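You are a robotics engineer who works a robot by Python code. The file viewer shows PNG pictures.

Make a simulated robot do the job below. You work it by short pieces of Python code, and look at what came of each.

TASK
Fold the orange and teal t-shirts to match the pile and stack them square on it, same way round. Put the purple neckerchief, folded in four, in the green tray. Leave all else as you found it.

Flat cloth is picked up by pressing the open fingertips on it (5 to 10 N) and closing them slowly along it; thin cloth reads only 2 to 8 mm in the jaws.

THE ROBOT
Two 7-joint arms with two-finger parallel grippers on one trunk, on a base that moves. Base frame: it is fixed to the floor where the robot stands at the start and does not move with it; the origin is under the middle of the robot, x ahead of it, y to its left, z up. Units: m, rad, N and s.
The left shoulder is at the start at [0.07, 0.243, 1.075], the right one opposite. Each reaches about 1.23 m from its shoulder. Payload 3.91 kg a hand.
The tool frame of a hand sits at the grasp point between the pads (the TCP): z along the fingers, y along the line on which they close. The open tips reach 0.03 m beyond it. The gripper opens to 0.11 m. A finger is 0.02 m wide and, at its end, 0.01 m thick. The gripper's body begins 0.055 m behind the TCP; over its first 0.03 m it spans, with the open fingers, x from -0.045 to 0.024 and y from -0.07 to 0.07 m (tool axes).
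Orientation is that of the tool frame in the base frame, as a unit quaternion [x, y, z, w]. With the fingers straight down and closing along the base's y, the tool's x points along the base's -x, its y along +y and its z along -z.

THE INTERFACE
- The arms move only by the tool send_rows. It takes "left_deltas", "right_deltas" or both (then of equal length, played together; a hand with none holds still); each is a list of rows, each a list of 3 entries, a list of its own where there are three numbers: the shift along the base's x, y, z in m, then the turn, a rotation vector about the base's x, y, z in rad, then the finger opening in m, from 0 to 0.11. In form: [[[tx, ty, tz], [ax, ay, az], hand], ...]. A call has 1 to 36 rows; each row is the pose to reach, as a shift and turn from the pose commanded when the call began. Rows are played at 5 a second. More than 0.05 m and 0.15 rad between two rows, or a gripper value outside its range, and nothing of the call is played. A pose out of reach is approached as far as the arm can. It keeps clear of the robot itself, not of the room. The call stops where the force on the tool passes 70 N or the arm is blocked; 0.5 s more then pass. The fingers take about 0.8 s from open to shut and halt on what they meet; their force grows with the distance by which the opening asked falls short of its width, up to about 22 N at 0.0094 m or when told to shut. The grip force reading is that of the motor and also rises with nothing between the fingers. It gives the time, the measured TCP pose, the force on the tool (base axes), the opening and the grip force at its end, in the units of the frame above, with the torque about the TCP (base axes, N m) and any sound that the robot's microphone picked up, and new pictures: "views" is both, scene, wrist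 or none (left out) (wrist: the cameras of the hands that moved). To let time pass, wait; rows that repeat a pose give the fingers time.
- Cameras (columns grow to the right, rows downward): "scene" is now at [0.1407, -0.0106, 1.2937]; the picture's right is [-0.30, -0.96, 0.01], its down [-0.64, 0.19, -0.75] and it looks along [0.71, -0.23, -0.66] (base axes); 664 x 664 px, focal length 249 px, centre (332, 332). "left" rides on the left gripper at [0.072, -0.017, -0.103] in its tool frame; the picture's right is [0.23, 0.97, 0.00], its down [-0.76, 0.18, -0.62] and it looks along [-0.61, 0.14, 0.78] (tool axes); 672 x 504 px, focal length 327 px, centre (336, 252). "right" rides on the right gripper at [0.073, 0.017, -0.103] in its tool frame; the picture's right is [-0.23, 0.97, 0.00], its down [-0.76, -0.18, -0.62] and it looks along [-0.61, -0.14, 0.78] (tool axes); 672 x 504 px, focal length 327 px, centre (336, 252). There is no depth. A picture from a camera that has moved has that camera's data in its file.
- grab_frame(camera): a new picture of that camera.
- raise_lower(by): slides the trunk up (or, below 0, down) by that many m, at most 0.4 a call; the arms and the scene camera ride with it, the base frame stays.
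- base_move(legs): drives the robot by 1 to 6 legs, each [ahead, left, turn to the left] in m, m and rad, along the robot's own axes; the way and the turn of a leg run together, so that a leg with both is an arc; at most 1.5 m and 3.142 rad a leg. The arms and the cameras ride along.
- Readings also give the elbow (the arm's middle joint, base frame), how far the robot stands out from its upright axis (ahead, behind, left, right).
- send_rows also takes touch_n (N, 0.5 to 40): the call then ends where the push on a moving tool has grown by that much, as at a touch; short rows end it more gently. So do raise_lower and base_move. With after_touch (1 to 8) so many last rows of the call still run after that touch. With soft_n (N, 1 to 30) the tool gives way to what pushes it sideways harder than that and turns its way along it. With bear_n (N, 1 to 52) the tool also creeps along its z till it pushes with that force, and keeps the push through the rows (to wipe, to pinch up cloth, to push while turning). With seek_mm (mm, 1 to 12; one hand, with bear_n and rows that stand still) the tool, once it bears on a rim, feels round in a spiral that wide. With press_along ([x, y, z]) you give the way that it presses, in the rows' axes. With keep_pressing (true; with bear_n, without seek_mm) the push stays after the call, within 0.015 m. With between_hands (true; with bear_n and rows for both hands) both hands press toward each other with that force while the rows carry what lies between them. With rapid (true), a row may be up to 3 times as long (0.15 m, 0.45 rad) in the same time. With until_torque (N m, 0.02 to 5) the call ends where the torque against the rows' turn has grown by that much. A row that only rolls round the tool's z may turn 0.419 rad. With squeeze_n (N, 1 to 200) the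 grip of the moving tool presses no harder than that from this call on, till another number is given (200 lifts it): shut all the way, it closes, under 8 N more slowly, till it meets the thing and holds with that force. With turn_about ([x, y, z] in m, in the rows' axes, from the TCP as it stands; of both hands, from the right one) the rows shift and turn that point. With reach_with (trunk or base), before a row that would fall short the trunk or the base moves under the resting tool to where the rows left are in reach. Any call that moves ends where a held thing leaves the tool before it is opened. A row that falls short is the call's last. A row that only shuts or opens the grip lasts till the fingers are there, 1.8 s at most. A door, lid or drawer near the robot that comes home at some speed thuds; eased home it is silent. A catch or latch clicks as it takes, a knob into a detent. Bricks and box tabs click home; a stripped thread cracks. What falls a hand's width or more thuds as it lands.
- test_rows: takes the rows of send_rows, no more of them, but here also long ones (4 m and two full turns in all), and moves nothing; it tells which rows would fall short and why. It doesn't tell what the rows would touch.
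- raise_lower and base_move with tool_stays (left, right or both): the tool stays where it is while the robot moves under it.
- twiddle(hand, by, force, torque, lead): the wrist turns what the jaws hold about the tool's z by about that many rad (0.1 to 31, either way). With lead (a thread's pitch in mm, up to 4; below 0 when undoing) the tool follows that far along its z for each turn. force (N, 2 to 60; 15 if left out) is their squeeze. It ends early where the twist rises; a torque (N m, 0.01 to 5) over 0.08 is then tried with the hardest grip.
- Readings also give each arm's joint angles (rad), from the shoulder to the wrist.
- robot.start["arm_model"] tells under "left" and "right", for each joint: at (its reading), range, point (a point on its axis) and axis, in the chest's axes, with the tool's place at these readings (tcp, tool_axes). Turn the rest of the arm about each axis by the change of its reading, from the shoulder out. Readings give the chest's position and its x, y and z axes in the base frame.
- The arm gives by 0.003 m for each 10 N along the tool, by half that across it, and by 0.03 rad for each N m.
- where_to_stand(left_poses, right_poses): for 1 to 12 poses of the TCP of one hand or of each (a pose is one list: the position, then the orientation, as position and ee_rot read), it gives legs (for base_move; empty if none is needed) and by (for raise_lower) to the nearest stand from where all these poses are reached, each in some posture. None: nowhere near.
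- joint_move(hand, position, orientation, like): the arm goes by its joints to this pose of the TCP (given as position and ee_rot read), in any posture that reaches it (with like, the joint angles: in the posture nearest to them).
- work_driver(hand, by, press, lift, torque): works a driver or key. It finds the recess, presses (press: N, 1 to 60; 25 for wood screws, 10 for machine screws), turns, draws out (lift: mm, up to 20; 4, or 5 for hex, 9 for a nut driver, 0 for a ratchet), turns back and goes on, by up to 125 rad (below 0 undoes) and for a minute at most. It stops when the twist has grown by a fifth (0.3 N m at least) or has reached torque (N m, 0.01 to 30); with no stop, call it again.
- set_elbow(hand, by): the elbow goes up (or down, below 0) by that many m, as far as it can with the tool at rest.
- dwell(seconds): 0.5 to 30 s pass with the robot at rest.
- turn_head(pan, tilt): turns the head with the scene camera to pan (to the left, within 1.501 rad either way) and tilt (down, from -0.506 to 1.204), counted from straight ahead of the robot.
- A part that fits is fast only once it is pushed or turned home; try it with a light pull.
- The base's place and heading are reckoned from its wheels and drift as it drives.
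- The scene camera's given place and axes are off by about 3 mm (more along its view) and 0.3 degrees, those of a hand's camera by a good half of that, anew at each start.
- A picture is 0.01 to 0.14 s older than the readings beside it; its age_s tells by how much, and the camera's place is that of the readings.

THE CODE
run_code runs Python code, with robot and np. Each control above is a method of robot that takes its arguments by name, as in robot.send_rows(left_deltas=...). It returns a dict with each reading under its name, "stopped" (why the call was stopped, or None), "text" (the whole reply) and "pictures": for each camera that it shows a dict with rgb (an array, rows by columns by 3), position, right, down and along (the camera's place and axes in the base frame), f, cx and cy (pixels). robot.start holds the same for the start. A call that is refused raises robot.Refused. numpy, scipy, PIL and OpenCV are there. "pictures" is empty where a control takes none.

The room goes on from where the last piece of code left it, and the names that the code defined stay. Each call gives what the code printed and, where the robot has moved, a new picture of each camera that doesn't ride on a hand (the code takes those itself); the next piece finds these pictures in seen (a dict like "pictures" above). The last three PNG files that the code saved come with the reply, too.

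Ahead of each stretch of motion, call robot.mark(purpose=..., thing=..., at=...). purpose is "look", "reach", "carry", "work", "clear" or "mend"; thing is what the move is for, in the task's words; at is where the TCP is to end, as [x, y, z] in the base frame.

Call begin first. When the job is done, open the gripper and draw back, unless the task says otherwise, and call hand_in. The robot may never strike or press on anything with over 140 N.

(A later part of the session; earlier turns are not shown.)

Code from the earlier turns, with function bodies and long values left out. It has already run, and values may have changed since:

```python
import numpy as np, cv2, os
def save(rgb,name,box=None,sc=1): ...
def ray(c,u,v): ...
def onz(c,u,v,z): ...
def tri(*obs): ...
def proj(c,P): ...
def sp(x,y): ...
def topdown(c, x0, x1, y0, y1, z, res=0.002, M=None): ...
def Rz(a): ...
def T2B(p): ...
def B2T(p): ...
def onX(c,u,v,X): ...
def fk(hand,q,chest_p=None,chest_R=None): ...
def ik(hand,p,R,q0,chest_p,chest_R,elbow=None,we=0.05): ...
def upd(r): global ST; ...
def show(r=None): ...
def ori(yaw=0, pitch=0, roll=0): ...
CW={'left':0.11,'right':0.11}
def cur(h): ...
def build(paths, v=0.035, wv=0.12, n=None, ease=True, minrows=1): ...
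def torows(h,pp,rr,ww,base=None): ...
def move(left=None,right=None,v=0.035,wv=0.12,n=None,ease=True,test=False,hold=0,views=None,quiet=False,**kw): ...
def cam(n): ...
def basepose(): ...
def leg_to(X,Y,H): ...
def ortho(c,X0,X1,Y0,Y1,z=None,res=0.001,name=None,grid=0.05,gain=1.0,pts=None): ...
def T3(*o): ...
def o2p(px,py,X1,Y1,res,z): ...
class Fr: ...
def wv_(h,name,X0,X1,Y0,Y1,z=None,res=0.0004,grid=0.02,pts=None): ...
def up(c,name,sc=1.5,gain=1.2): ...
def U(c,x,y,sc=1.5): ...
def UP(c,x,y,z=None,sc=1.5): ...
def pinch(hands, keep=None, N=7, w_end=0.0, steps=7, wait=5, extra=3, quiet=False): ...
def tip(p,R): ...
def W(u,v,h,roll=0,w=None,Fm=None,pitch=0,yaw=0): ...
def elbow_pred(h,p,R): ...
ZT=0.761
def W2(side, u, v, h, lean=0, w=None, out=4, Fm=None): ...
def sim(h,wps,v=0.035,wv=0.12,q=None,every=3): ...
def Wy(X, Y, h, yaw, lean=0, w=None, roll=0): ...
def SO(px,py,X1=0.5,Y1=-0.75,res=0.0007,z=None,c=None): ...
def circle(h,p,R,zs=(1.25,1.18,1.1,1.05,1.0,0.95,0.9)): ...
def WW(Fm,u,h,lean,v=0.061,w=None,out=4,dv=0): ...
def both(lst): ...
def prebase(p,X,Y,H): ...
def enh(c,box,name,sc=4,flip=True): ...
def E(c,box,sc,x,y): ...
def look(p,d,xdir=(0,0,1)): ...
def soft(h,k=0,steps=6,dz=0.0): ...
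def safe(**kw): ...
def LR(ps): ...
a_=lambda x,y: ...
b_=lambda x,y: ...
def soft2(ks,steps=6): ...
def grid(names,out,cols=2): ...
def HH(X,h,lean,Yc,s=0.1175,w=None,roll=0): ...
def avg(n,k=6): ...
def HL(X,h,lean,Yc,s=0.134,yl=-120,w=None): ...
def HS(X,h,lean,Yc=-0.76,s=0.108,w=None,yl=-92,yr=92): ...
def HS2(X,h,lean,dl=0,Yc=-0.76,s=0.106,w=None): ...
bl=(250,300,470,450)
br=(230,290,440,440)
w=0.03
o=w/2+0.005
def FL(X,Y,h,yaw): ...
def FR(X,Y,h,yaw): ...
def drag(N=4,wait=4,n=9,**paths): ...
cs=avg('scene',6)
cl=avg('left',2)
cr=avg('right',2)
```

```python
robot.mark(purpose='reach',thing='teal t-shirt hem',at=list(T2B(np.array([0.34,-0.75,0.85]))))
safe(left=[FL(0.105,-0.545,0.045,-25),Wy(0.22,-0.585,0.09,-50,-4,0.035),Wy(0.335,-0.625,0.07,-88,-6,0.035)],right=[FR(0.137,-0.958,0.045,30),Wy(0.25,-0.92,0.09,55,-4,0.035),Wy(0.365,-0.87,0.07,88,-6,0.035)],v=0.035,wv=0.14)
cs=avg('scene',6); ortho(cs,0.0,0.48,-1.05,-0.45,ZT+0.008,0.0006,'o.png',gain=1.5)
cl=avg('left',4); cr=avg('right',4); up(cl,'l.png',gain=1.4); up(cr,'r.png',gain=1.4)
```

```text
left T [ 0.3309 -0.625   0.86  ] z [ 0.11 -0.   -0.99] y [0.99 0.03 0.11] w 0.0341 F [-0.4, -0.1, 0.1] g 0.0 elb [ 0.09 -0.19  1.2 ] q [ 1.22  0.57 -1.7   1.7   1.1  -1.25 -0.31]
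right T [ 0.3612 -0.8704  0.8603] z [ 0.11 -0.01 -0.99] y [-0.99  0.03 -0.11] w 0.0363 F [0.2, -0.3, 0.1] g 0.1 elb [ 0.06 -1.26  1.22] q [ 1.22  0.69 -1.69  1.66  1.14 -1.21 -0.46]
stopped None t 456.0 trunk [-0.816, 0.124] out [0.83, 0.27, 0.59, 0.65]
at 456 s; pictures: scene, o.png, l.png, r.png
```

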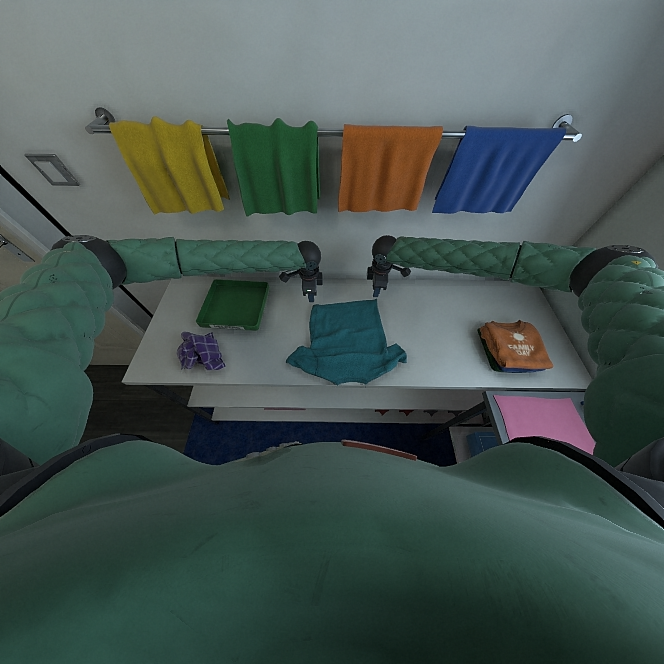

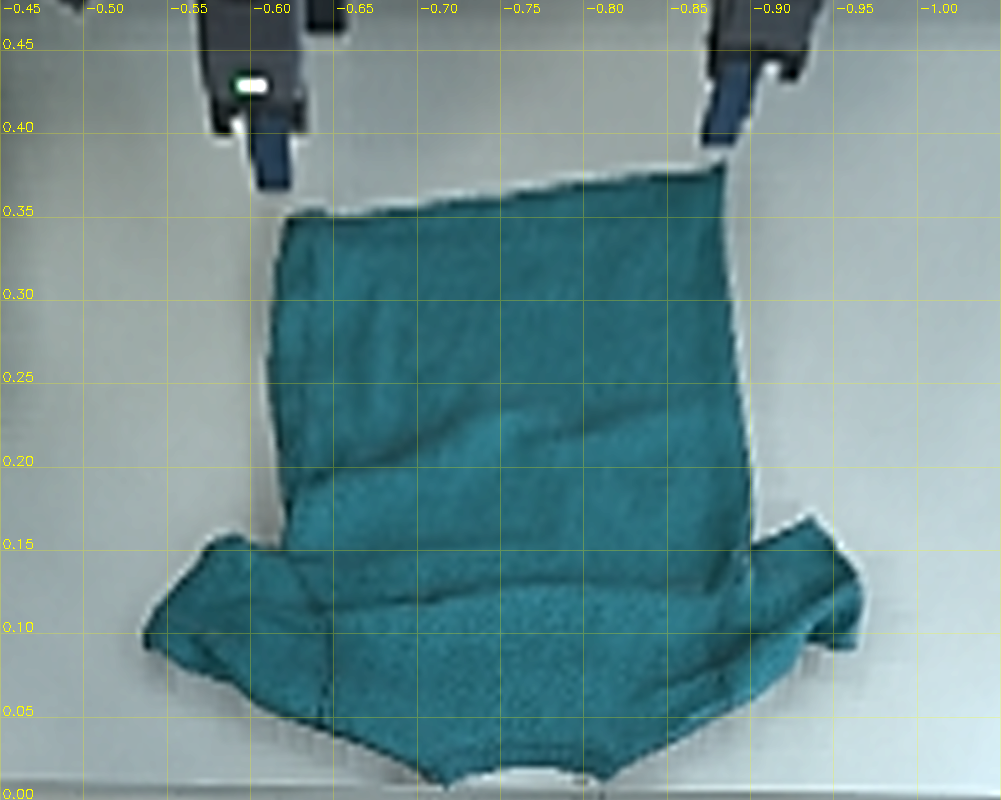

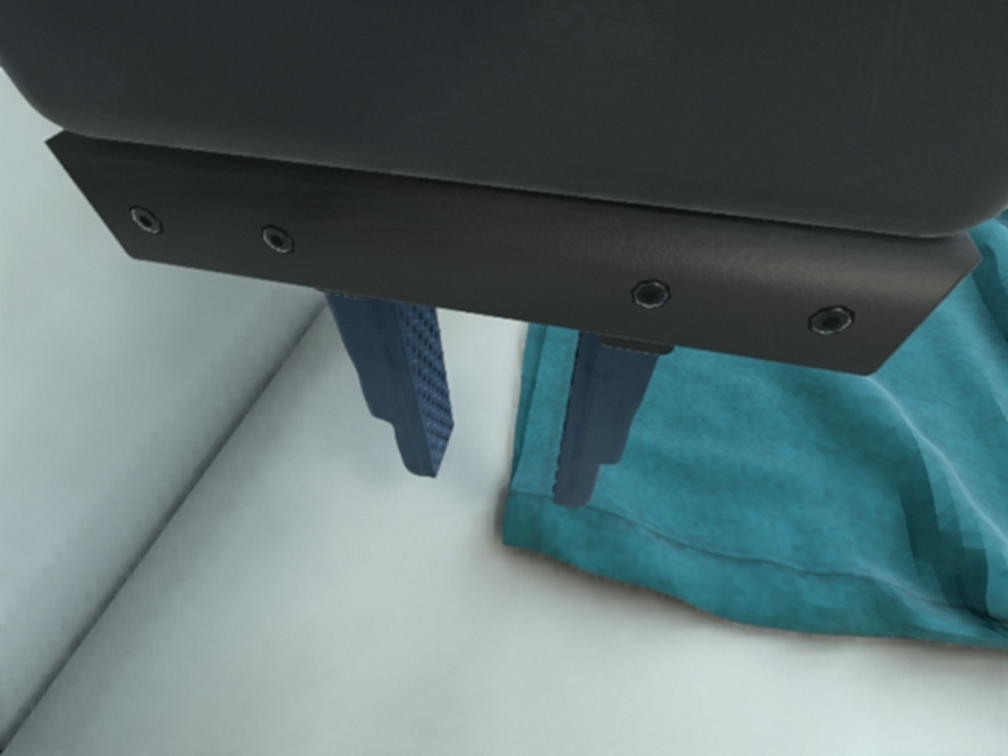

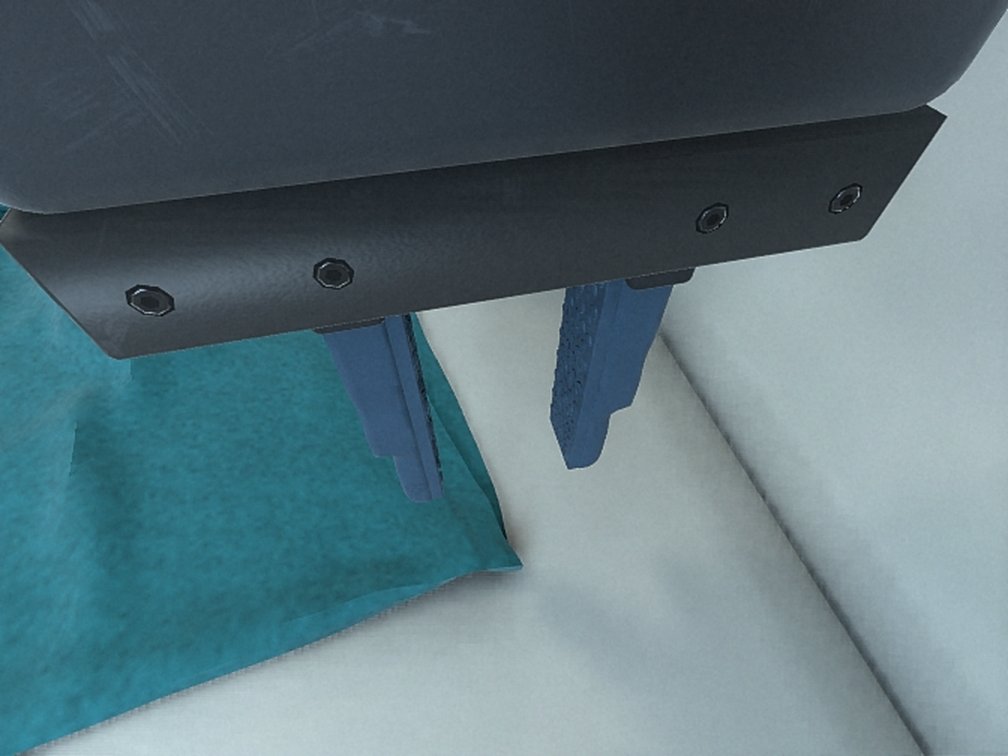

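```python
print(UP(cl,503,545,ZT+0.005),UP(cl,513,490,ZT+0.005),UP(cr,522,567,ZT+0.004),UP(cr,495,490,ZT+0.004))
def NF(side,X,Y,h,lean=-7,w=0.035):
    s=1 if side=='left' else -1
    p,R,_=Wy(X,Y,h,-88*s,lean,w); return (p+s*R[:,1]*(w/2+0.005),R,w)
safe(left=[NF('left',0.328,-0.64,0.009)],right=[NF('right',0.356,-0.866,0.009)],v=0.02,quiet=True)
robot.mark(purpose='work',thing='teal t-shirt hem',at=list(T2B(np.array([0.41,-0.76,0.795]))))
drag(left=[NF('left',0.388,-0.644,0.009,-12)],right=[NF('right',0.393,-0.877,0.009,-12)],N=4,wait=4,n=10)
cs=avg('scene',6); ortho(cs,0.0,0.48,-1.05,-0.45,ZT+0.008,0.0006,'o.png',gain=1.5)
cl=avg('left',2); cr=avg('right',2); up(cl,'l.png',gain=1.4); up(cr,'r.png',gain=1.4)
```

```text
[ 0.3418 -0.6218  0.766 ] [ 0.3439 -0.6464  0.766 ] [ 0.3759 -0.8846  0.765 ] [ 0.3737 -0.8499  0.765 ]
left T [ 0.4047 -0.6436  0.7975] z [ 0.21  0.   -0.98] y [0.98 0.04 0.21] w 0.0341 F [-0.7, 0.2, 1.8] g 0.8 elb [ 0.11 -0.25  1.17] q [ 1.16  0.46 -1.7   1.46  1.01 -1.13 -0.37]
right T [ 0.4092 -0.8779  0.7991] z [ 0.21 -0.   -0.98] y [-0.98  0.04 -0.21] w 0.0363 F [-0.2, -0.5, 3.0] g 0.3 elb [ 0.06 -1.23  1.18] q [ 1.15  0.64 -1.68  1.51  1.03 -1.08 -0.49]
stopped None t 461.3 trunk [-0.816, 0.124] out [0.87, 0.27, 0.54, 0.62]
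at 461 s; pictures: scene, o.png, l.png, r.png
```

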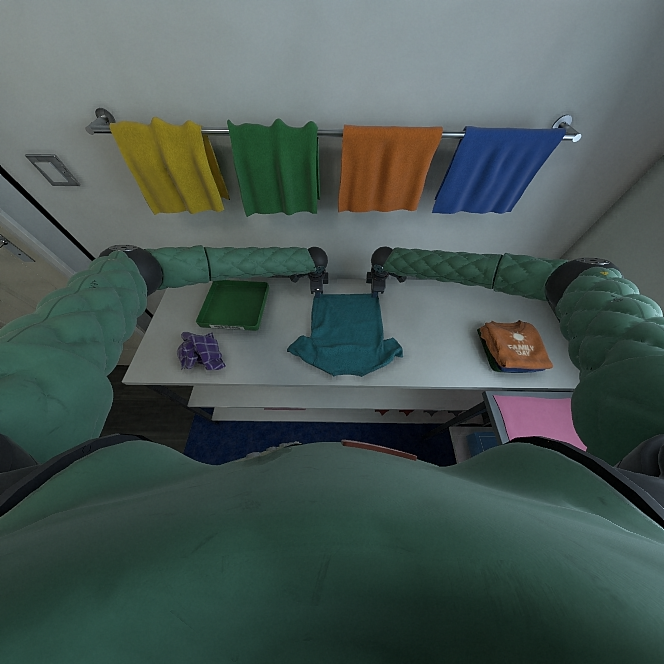

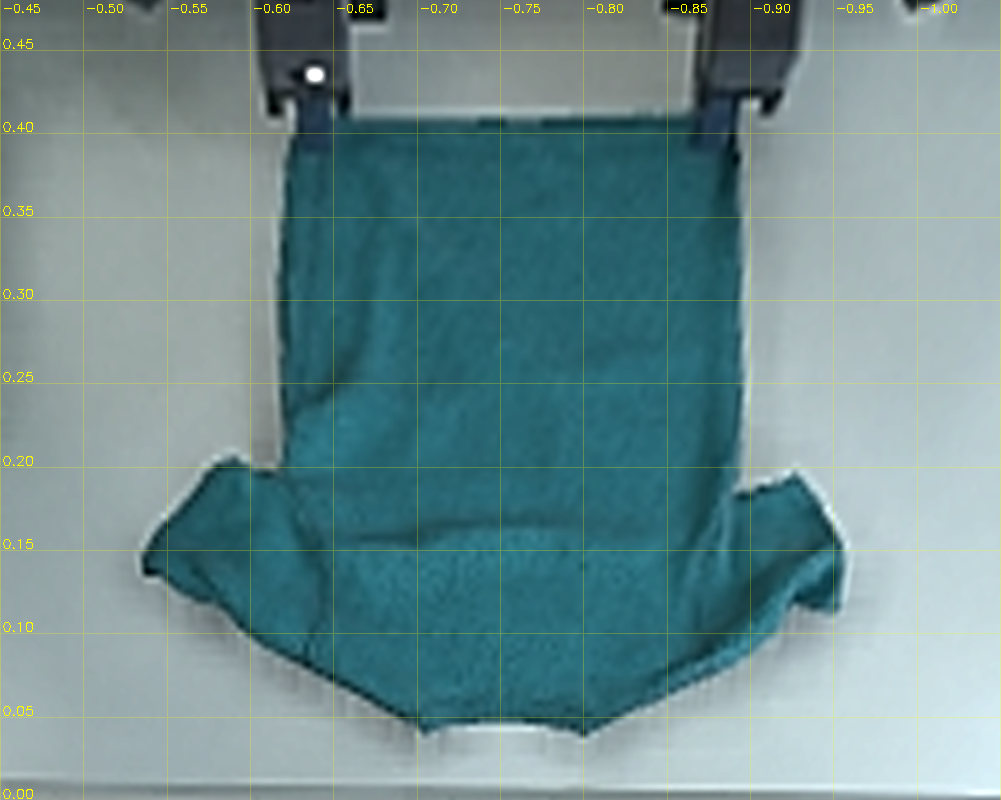

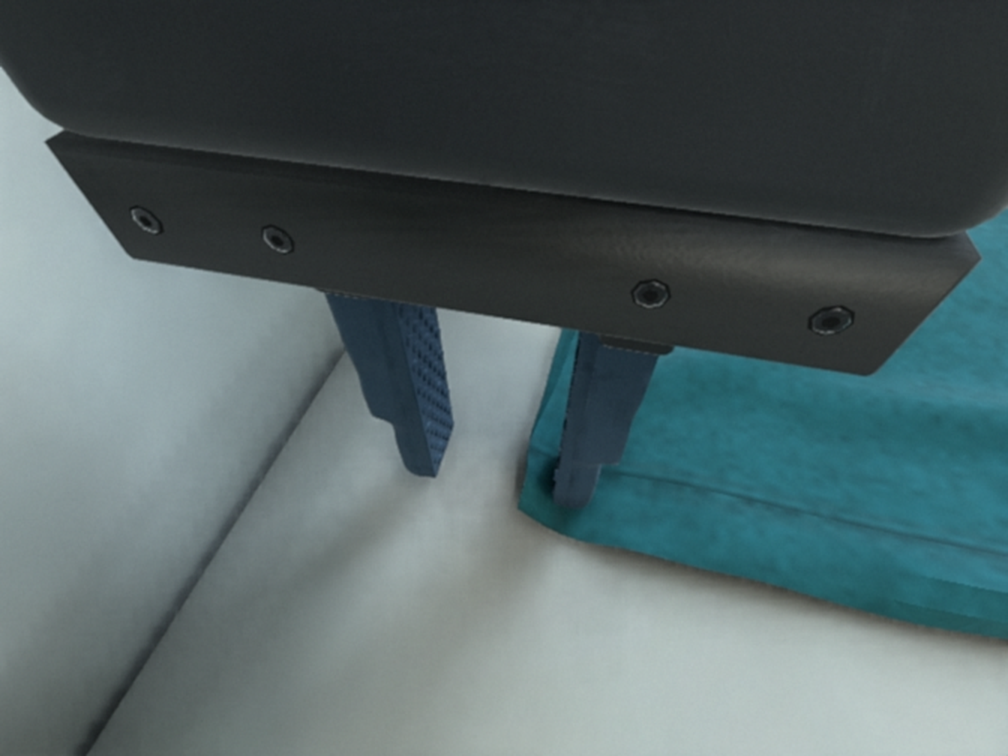

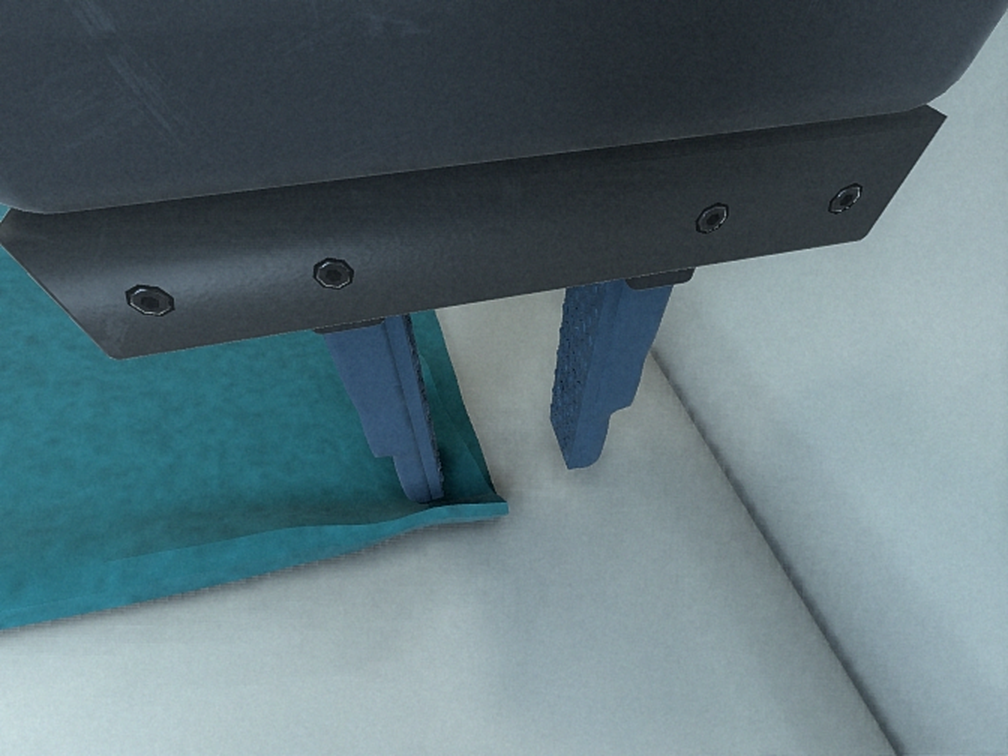

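```python
robot.mark(purpose='reach',thing='teal t-shirt right side',at=list(T2B(np.array([0.14,-0.94,0.80]))))
safe(left=[NF('left',0.386,-0.646,0.05,-12),Wy(0.25,-0.76,0.10,-45,-4,0.035),Wy(0.125,-0.935,0.075,0,0,0.035)],right=[NF('right',0.392,-0.877,0.04,-12),Wy(0.385,-0.876,0.06,45,-6,0.03),Wy(0.38,-0.874,0.06,0,-3,0.03)],v=0.035,wv=0.14)
cs=avg('scene',6); ortho(cs,0.0,0.48,-1.05,-0.45,ZT+0.008,0.0006,'o.png',gain=1.5)
cl=avg('left',4); cr=avg('right',4); up(cl,'l.png',gain=1.4); up(cr,'r.png',gain=1.4)
```

```text
left T [ 0.1245 -0.9348  0.8654] z [ 0.    0.01 -1.  ] y [0.   1.   0.01] w 0.0341 F [-0.2, 0.0, 0.0] g 0.0 elb [ 0.08 -0.43  1.04] q [ 0.92  0.11 -1.51  1.72  0.92 -1.65  1.56]
right T [ 0.3787 -0.8743  0.8497] z [ 0.05 -0.   -1.  ] y [-0.  1. -0.] w 0.0301 F [0.4, -0.2, -0.2] g 0.0 elb [ 0.04 -1.24  1.15] q [ 1.06  0.66 -1.45  1.58  1.11 -1.35  0.95]
stopped None t 465.2 trunk [-0.816, 0.124] out [0.85, 0.27, 0.33, 0.64]
at 465 s; pictures: scene, o.png, l.png, r.png
```

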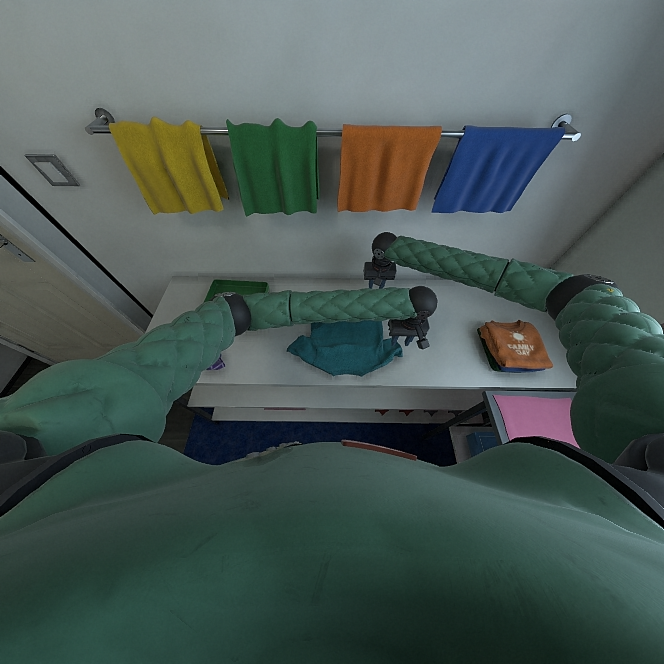

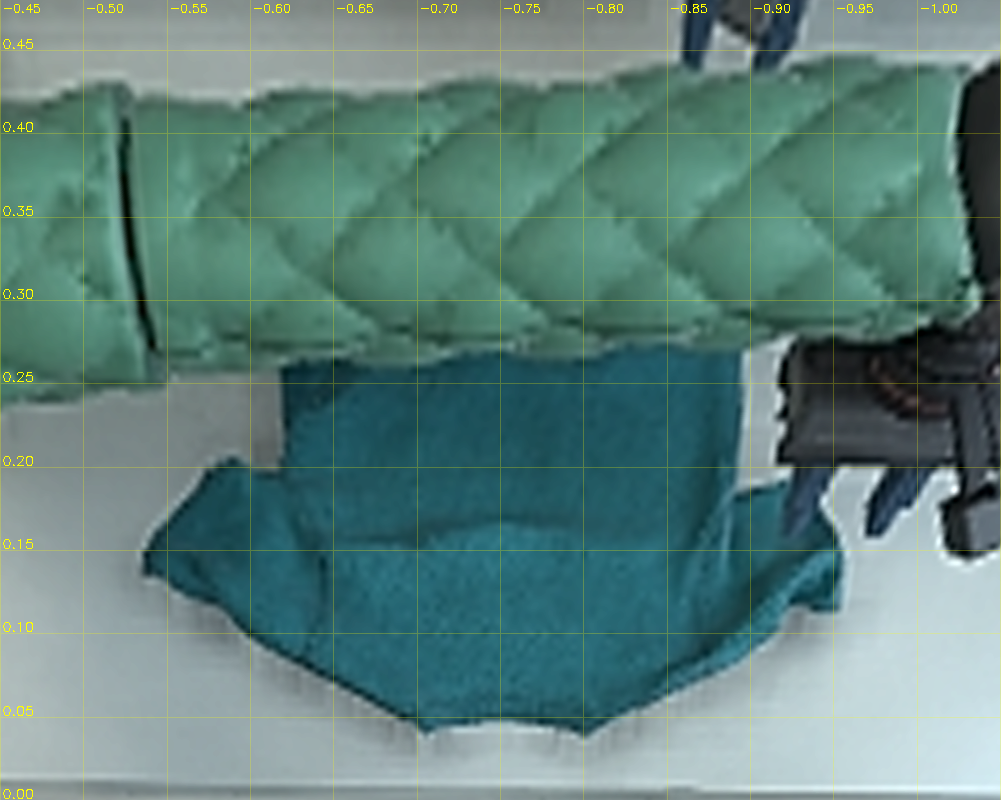

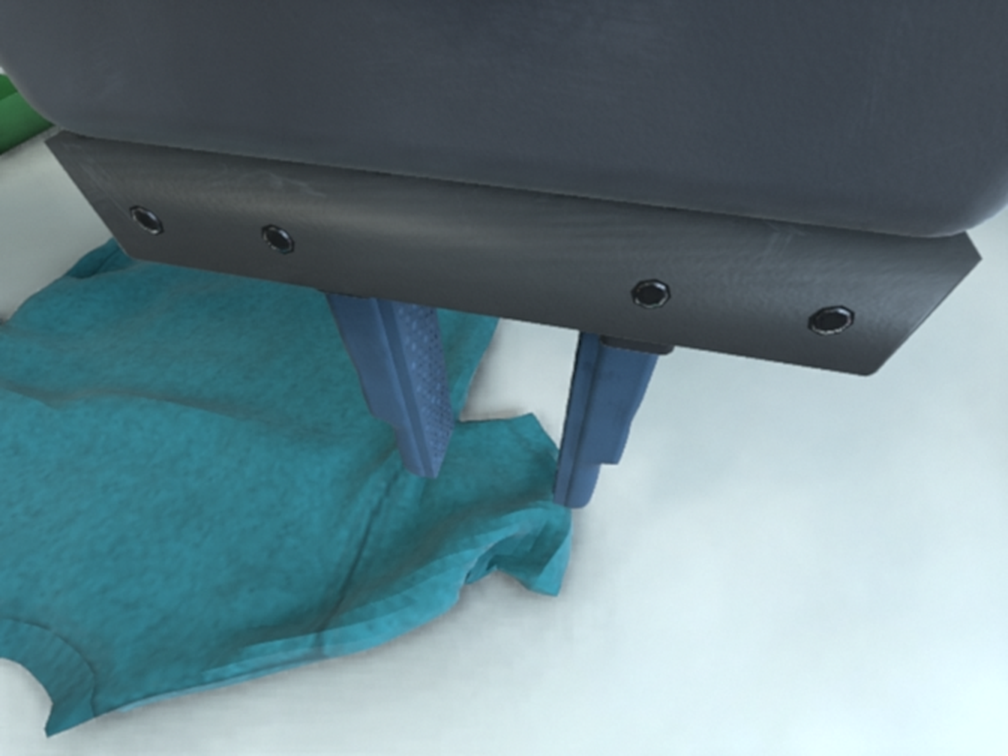

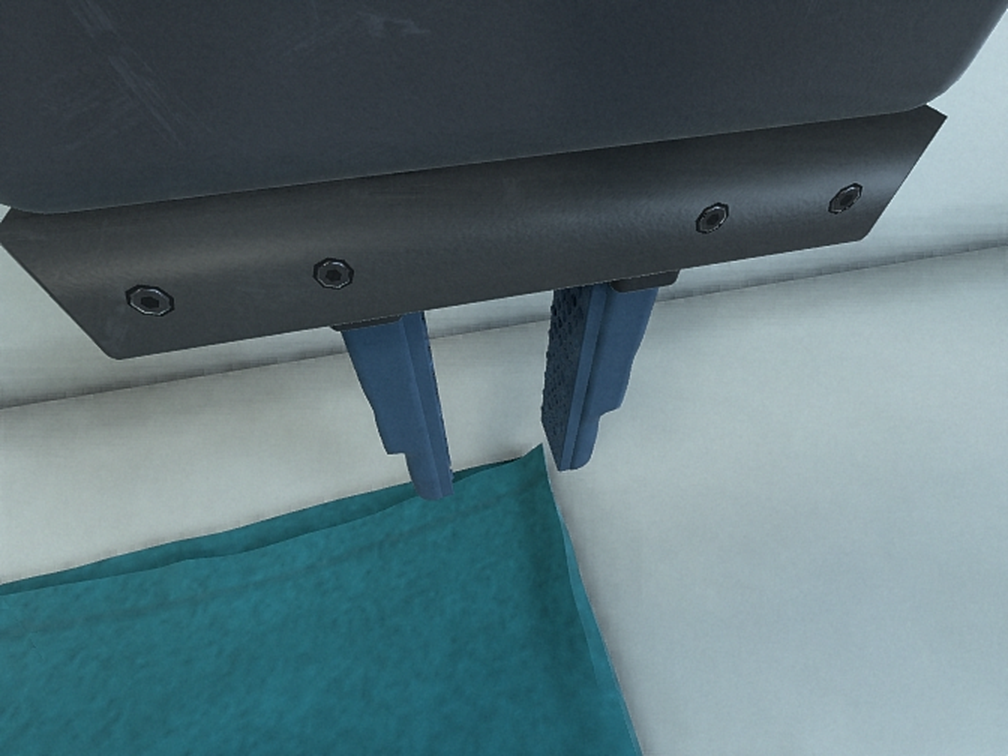

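```python
for n,p in dict(tip=(556,596),e=(571,520),low=(531,413),pit=(460,421),notch=(496,568),kink=(463,585),sh=(322,657),col=(46,737)).items(): print('L',n,UP(cl,*p,ZT+0.004),UP(cl,*p,ZT+0.018))
for n,p in dict(c=(541,444),e=(565,530),e2=(638,755),h=(400,485),h2=(0,583)).items(): print('R',n,UP(cr,*p,ZT+0.004),UP(cr,*p,ZT+0.012))
enh(cl,(200,260,400,450),'e.png',5)
```

```text
L tip [ 0.1093 -0.9592  0.765 ] [ 0.1055 -0.9588  0.779 ]
L e [ 0.1414 -0.9607  0.765 ] [ 0.1354 -0.9601  0.779 ]
L low [ 0.1927 -0.9334  0.765 ] [ 0.1831 -0.9347  0.779 ]
L pit [ 0.1803 -0.8997  0.765 ] [ 0.1716 -0.9034  0.779 ]
L notch [ 0.1146 -0.9338  0.765 ] [ 0.1104 -0.935   0.779 ]
L kink [ 0.1053 -0.9225  0.765 ] [ 0.1017 -0.9245  0.779 ]
L sh [ 0.0696 -0.8789  0.765 ] [ 0.0684 -0.8839  0.779 ]
L col [ 0.0271 -0.7984  0.765 ] [ 0.0288 -0.809   0.779 ]
R c [ 0.4169 -0.9     0.765 ] [ 0.4119 -0.8981  0.773 ]
R e [ 0.376  -0.8979  0.765 ] [ 0.3727 -0.8962  0.773 ]
R e2 [ 0.304  -0.8974  0.765 ] [ 0.3039 -0.8957  0.773 ]
R h [ 0.4111 -0.8366  0.765 ] [ 0.4063 -0.8375  0.773 ]
R h2 [ 0.405  -0.6887  0.765 ] [ 0.4005 -0.696   0.773 ]
at 465 s; pictures: e.png
```

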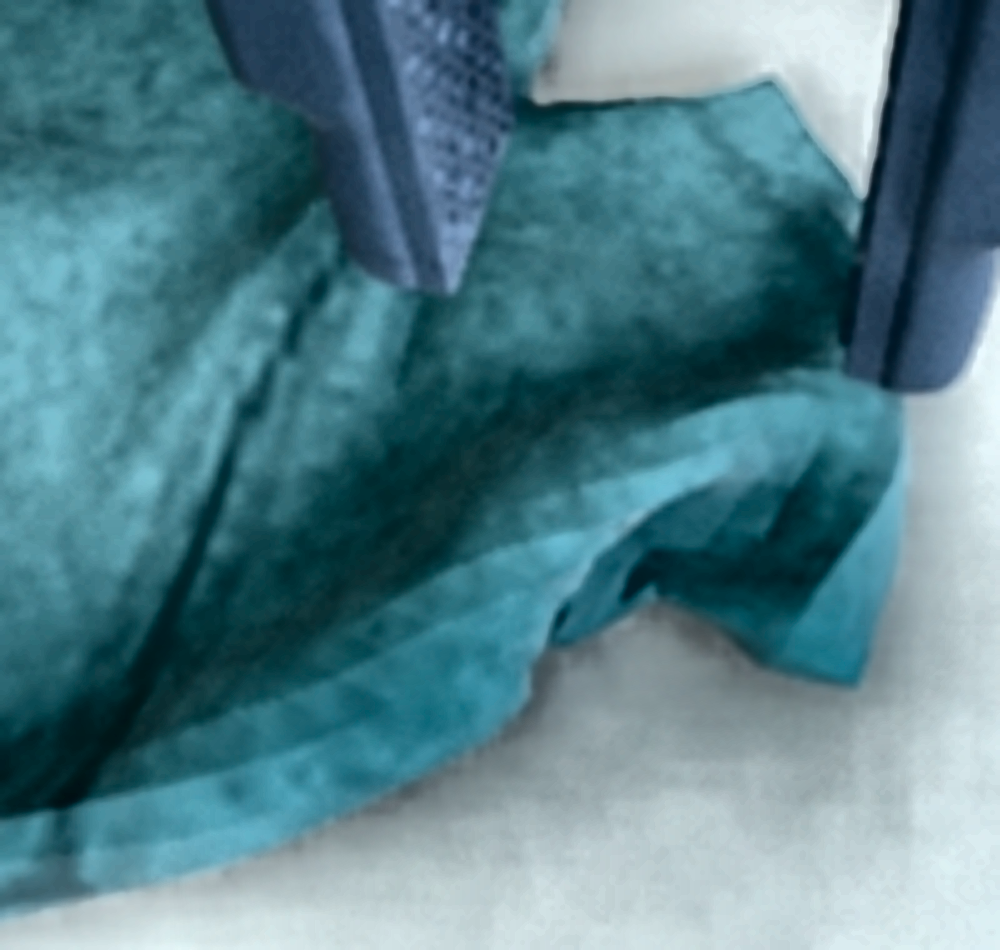

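```python
safe(left=[Wy(0.131,-0.945,0.04,0,0,0.034),Wy(0.131,-0.945,0.010,0,0,0.034)],right=[Wy(0.385,-0.881,0.035,0,-1,0.03),Wy(0.385,-0.881,0.009,0,0,0.03)],v=0.025,quiet=True)
pinch(['left','right'],keep={'left':1,'right':1})
robot.mark(purpose='work',thing='teal t-shirt right side',at=list(T2B(np.array([0.13,-0.74,0.81]))))
SA=[(-0.084,.033,4),(-0.05,.066,10),(-0.003,.083,18),(0.049,.066,25),(0.09,.022,30)]
HA=[(-0.025,.016,6),(-0.008,.035,16),(0.015,.047,28),(0.028,.038,38),(0.028,.019,45)]
Ls=[Wy(0.131,-0.83+d,h,0,0,None,-r) for d,h,r in SA]; Rs=[Wy(0.385,-0.834+d,h,0,0,None,-r) for d,h,r in HA]
move(left=Ls,right=Rs,test=True,v=0.02,wv=0.08)
safe(left=Ls[:3],right=Rs[:3],v=0.02,wv=0.08)
cl=avg('left',2); cr=avg('right',2); up(cl,'l.png',gain=1.4); up(cr,'r.png',gain=1.4)
```

```text
left T [ 0.1315 -0.9309  0.7926] z [-0.  0. -1.] y [-0.  1.  0.] w 0.004 F [0.2, -1.2, 6.5] g 21.9 elb [ 0.06 -0.43  1.02] q [ 0.87  0.11 -1.54  1.62  0.86 -1.54  1.5 ]
right T [ 0.385  -0.8678  0.794 ] z [ 0. -0. -1.] y [-0.  1. -0.] w 0.0042 F [1.4, -0.9, 6.9] g 21.7 elb [ 0.05 -1.22  1.12] q [ 1.01  0.6  -1.45  1.46  1.12 -1.32  0.89]
stopped None t 470.6 trunk [-0.816, 0.124] out [0.87, 0.27, 0.33, 0.61]
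15 every row is in reach
left T [ 0.1308 -0.8231  0.8685] z [-0.   -0.31 -0.95] y [-0.    0.95 -0.31] w 0.004 F [-0.2, -0.1, 0.1] g 22.0 elb [ 0.03 -0.27  1.03] q [ 0.82  0.42 -1.4   1.95  0.92 -1.35  1.44]
right T [ 0.3847 -0.8053  0.8314] z [-0.   -0.47 -0.88] y [-0.    0.88 -0.47] w 0.0042 F [0.0, -0.8, 0.1] g 22.0 elb [ 0.11 -1.12  1.15] q [ 1.14  0.39 -1.62  1.4   0.97 -1.72  1.08]
stopped None t 473.5 trunk [-0.816, 0.124] out [0.86, 0.27, 0.5, 0.5]
at 474 s; pictures: scene, l.png, r.png
```

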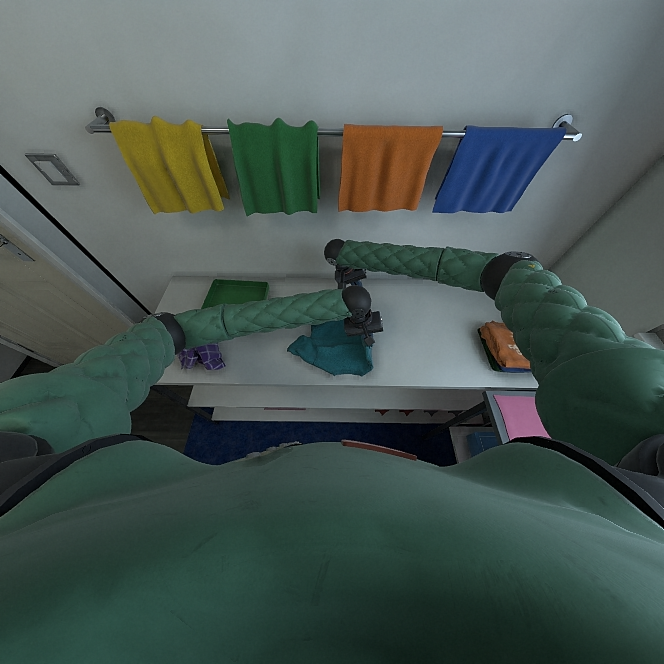

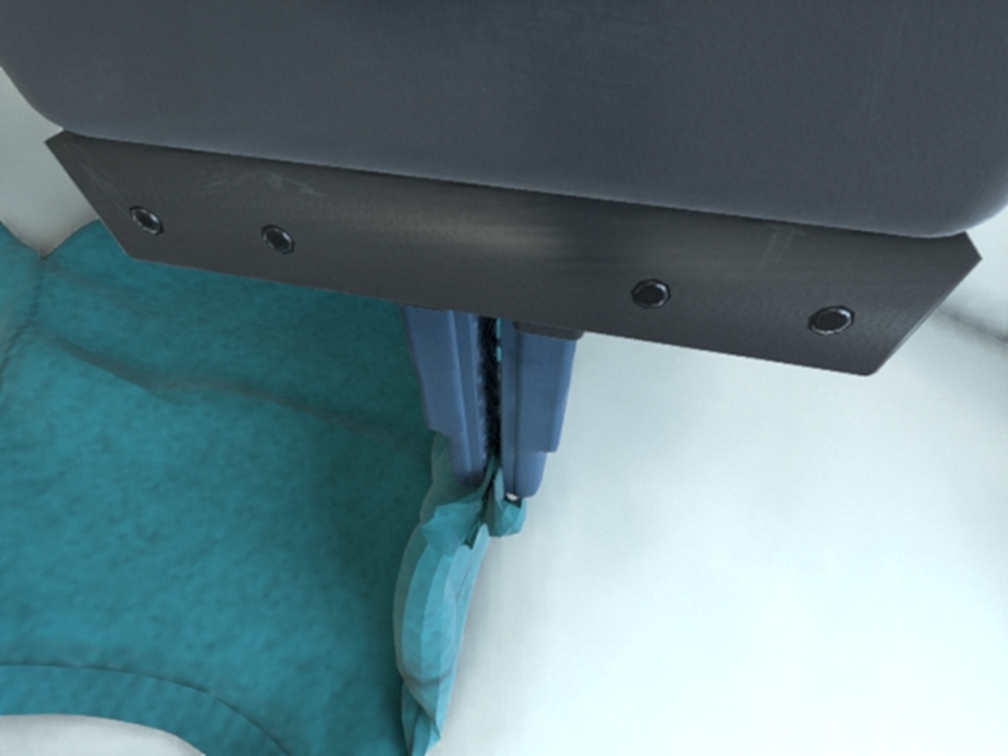

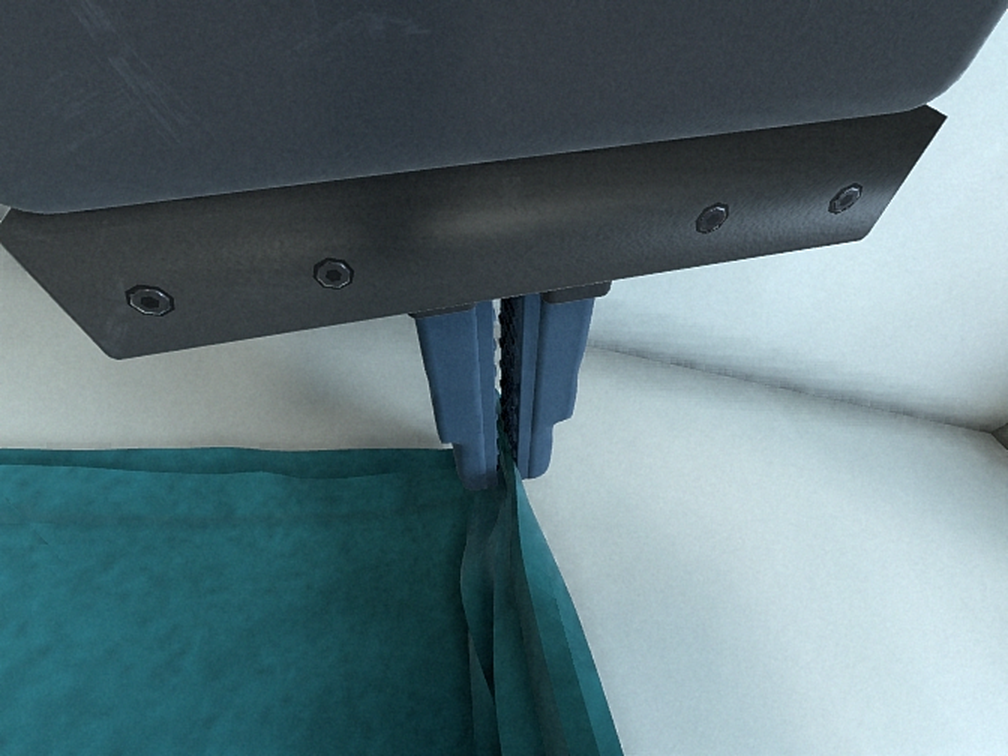

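```python
safe(left=Ls[3:],right=Rs[3:],v=0.02,wv=0.08)
cs=avg('scene',6); ortho(cs,0.0,0.48,-1.05,-0.45,ZT+0.008,0.0006,'o.png',gain=1.5)
cl=avg('left',2); cr=avg('right',2); up(cl,'l.png',gain=1.4); up(cr,'r.png',gain=1.4)
```

```text
left T [ 0.1308 -0.7238  0.8095] z [ 0.   -0.5  -0.87] y [ 0.    0.87 -0.5 ] w 0.004 F [-0.1, 0.0, 0.4] g 21.8 elb [-0.05 -0.16  1.03] q [ 0.7   0.64 -1.36  1.97  0.98 -1.02  1.22]
right T [ 0.3848 -0.7852  0.8012] z [-0.   -0.71 -0.7 ] y [ 0.    0.7  -0.71] w 0.0042 F [0.0, -1.0, 0.4] g 22.0 elb [ 0.13 -1.04  1.14] q [ 1.14  0.24 -1.74  1.22  0.88 -1.88  1.1 ]
stopped None t 476.2 trunk [-0.816, 0.124] out [0.87, 0.27, 0.62, 0.43]
at 476 s; pictures: scene, o.png, l.png, r.png
```

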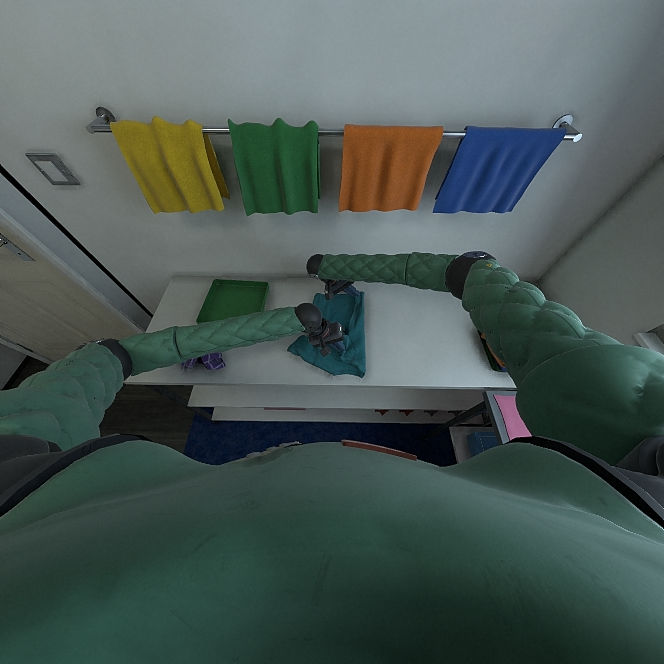

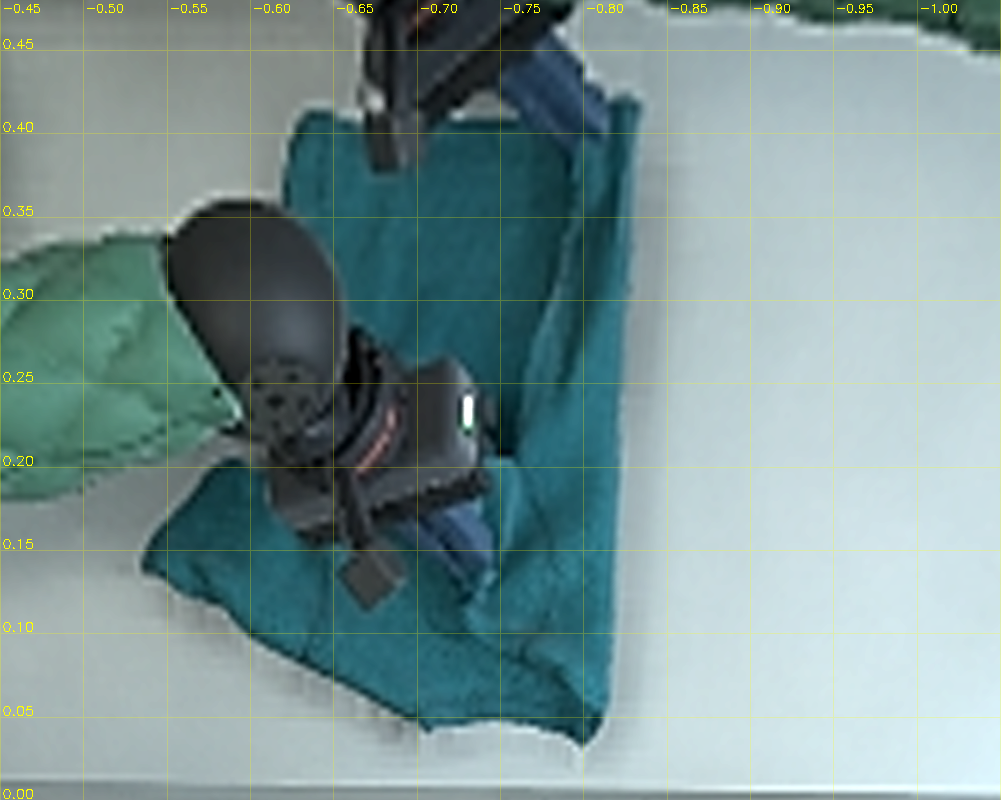

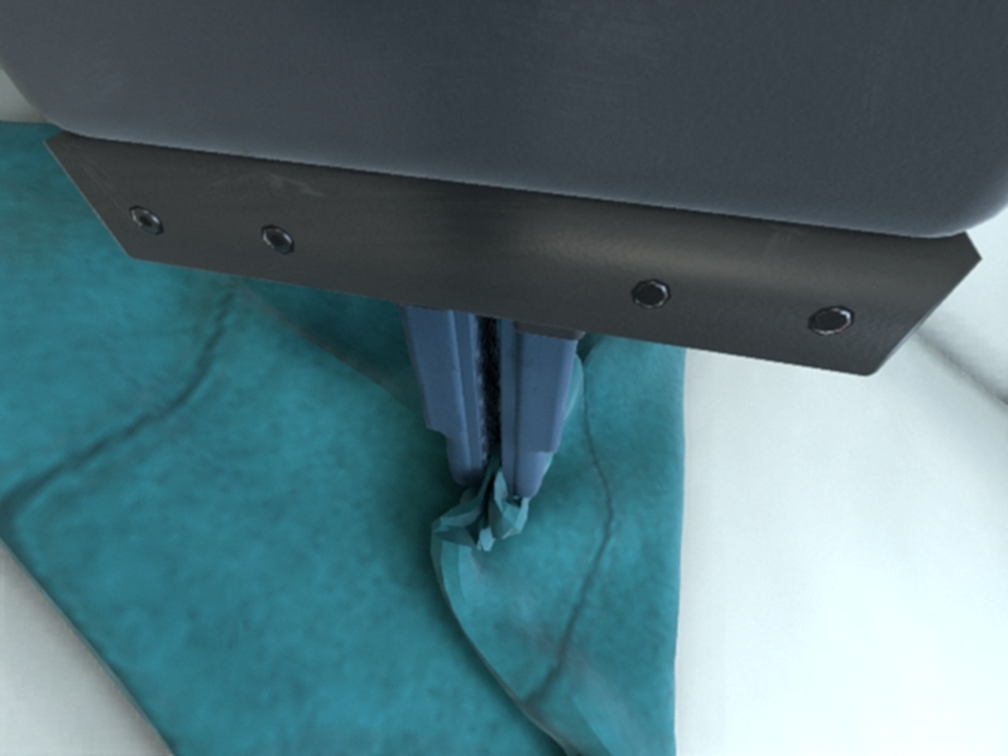

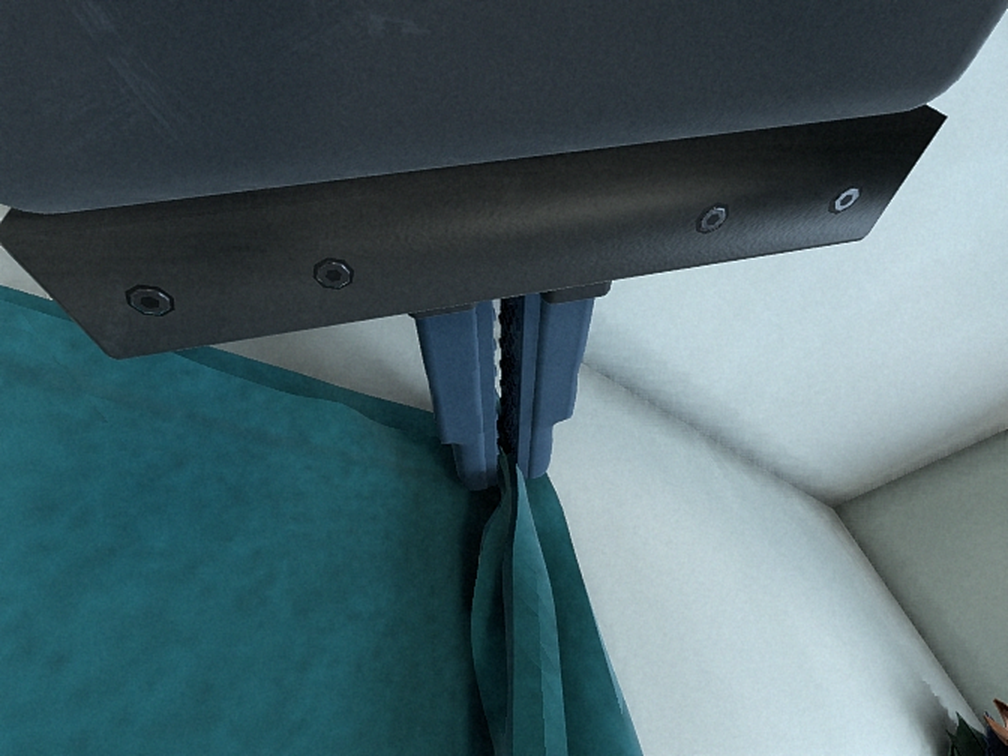

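```python
for p in[(685,350),(682,520),(675,740)]: print('L',UP(cl,*p,ZT+0.008),UP(cl,*p,ZT+0.014))
for p in[(550,480),(590,610),(640,750)]: print('R',UP(cr,*p,ZT+0.008),UP(cr,*p,ZT+0.014))
print('left shoulder',UP(cl,8,520,ZT+0.004),'edge',UP(cl,170,752,ZT+0.004))
```

```text
L [ 0.2475 -0.8294  0.769 ] [ 0.2393 -0.8233  0.775 ]
L [ 0.152  -0.8278  0.769 ] [ 0.1479 -0.8217  0.775 ]
L [ 0.078  -0.8253  0.769 ] [ 0.0772 -0.8193  0.775 ]
R [ 0.3903 -0.8457  0.769 ] [ 0.3852 -0.8362  0.775 ]
R [ 0.3435 -0.8443  0.769 ] [ 0.3415 -0.835   0.775 ]
R [ 0.3067 -0.8467  0.769 ] [ 0.3071 -0.8372  0.775 ]
left shoulder [ 0.0757 -0.6403  0.765 ] edge [ 0.0464 -0.6921  0.765 ]
at 476 s; pictures: none, as the robot has not moved
```

```python
safe(left=[Wy(0.131,-0.759,0.021,0,0,None,-28)],right=[Wy(0.385,-0.809,0.018,0,0,None,-45)],n=3,quiet=True)
move(left=[Wy(0.131,-0.757,0.022,0,0,0.022,-24)],right=[Wy(0.385,-0.805,0.021,0,0,0.02,-40)],n=3,quiet=True)
safe(left=[Wy(0.131,-0.735,0.02,0,0,0.024,-12),Wy(0.131,-0.70,0.02,0,0,0.024,-4),Wy(0.135,-0.68,0.07,0,0,0.03,0)],right=[Wy(0.385,-0.785,0.021,0,0,0.022,-22),Wy(0.385,-0.755,0.019,0,0,0.022,-10),Wy(0.38,-0.745,0.07,0,-2,0.03,-4)],v=0.016,wv=0.1)
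cs=avg('scene',6); ortho(cs,0.0,0.48,-1.05,-0.45,ZT+0.008,0.0006,'o.png',gain=1.5)
cl=avg('left',2); cr=avg('right',2); up(cl,'l.png',gain=1.4); up(cr,'r.png',gain=1.4)
```

```text
left T [ 0.1351 -0.6798  0.8612] z [-0.    0.01 -1.  ] y [0.   1.   0.01] w 0.0288 F [-0.2, -0.1, -0.3] g 0.1 elb [ 0.02 -0.19  1.07] q [ 0.88  0.58 -1.45  2.02  0.93 -1.58  1.41]
right T [ 0.3784 -0.7435  0.8608] z [ 0.04 -0.06 -1.  ] y [ 0.    1.   -0.06] w 0.031 F [0.2, -0.2, 0.3] g 0.1 elb [ 0.09 -1.15  1.14] q [ 1.08  0.45 -1.46  1.51  1.06 -1.47  1.08]
stopped None t 481.2 trunk [-0.816, 0.124] out [0.85, 0.27, 0.59, 0.53]
at 481 s; pictures: scene, o.png, l.png, r.png
```

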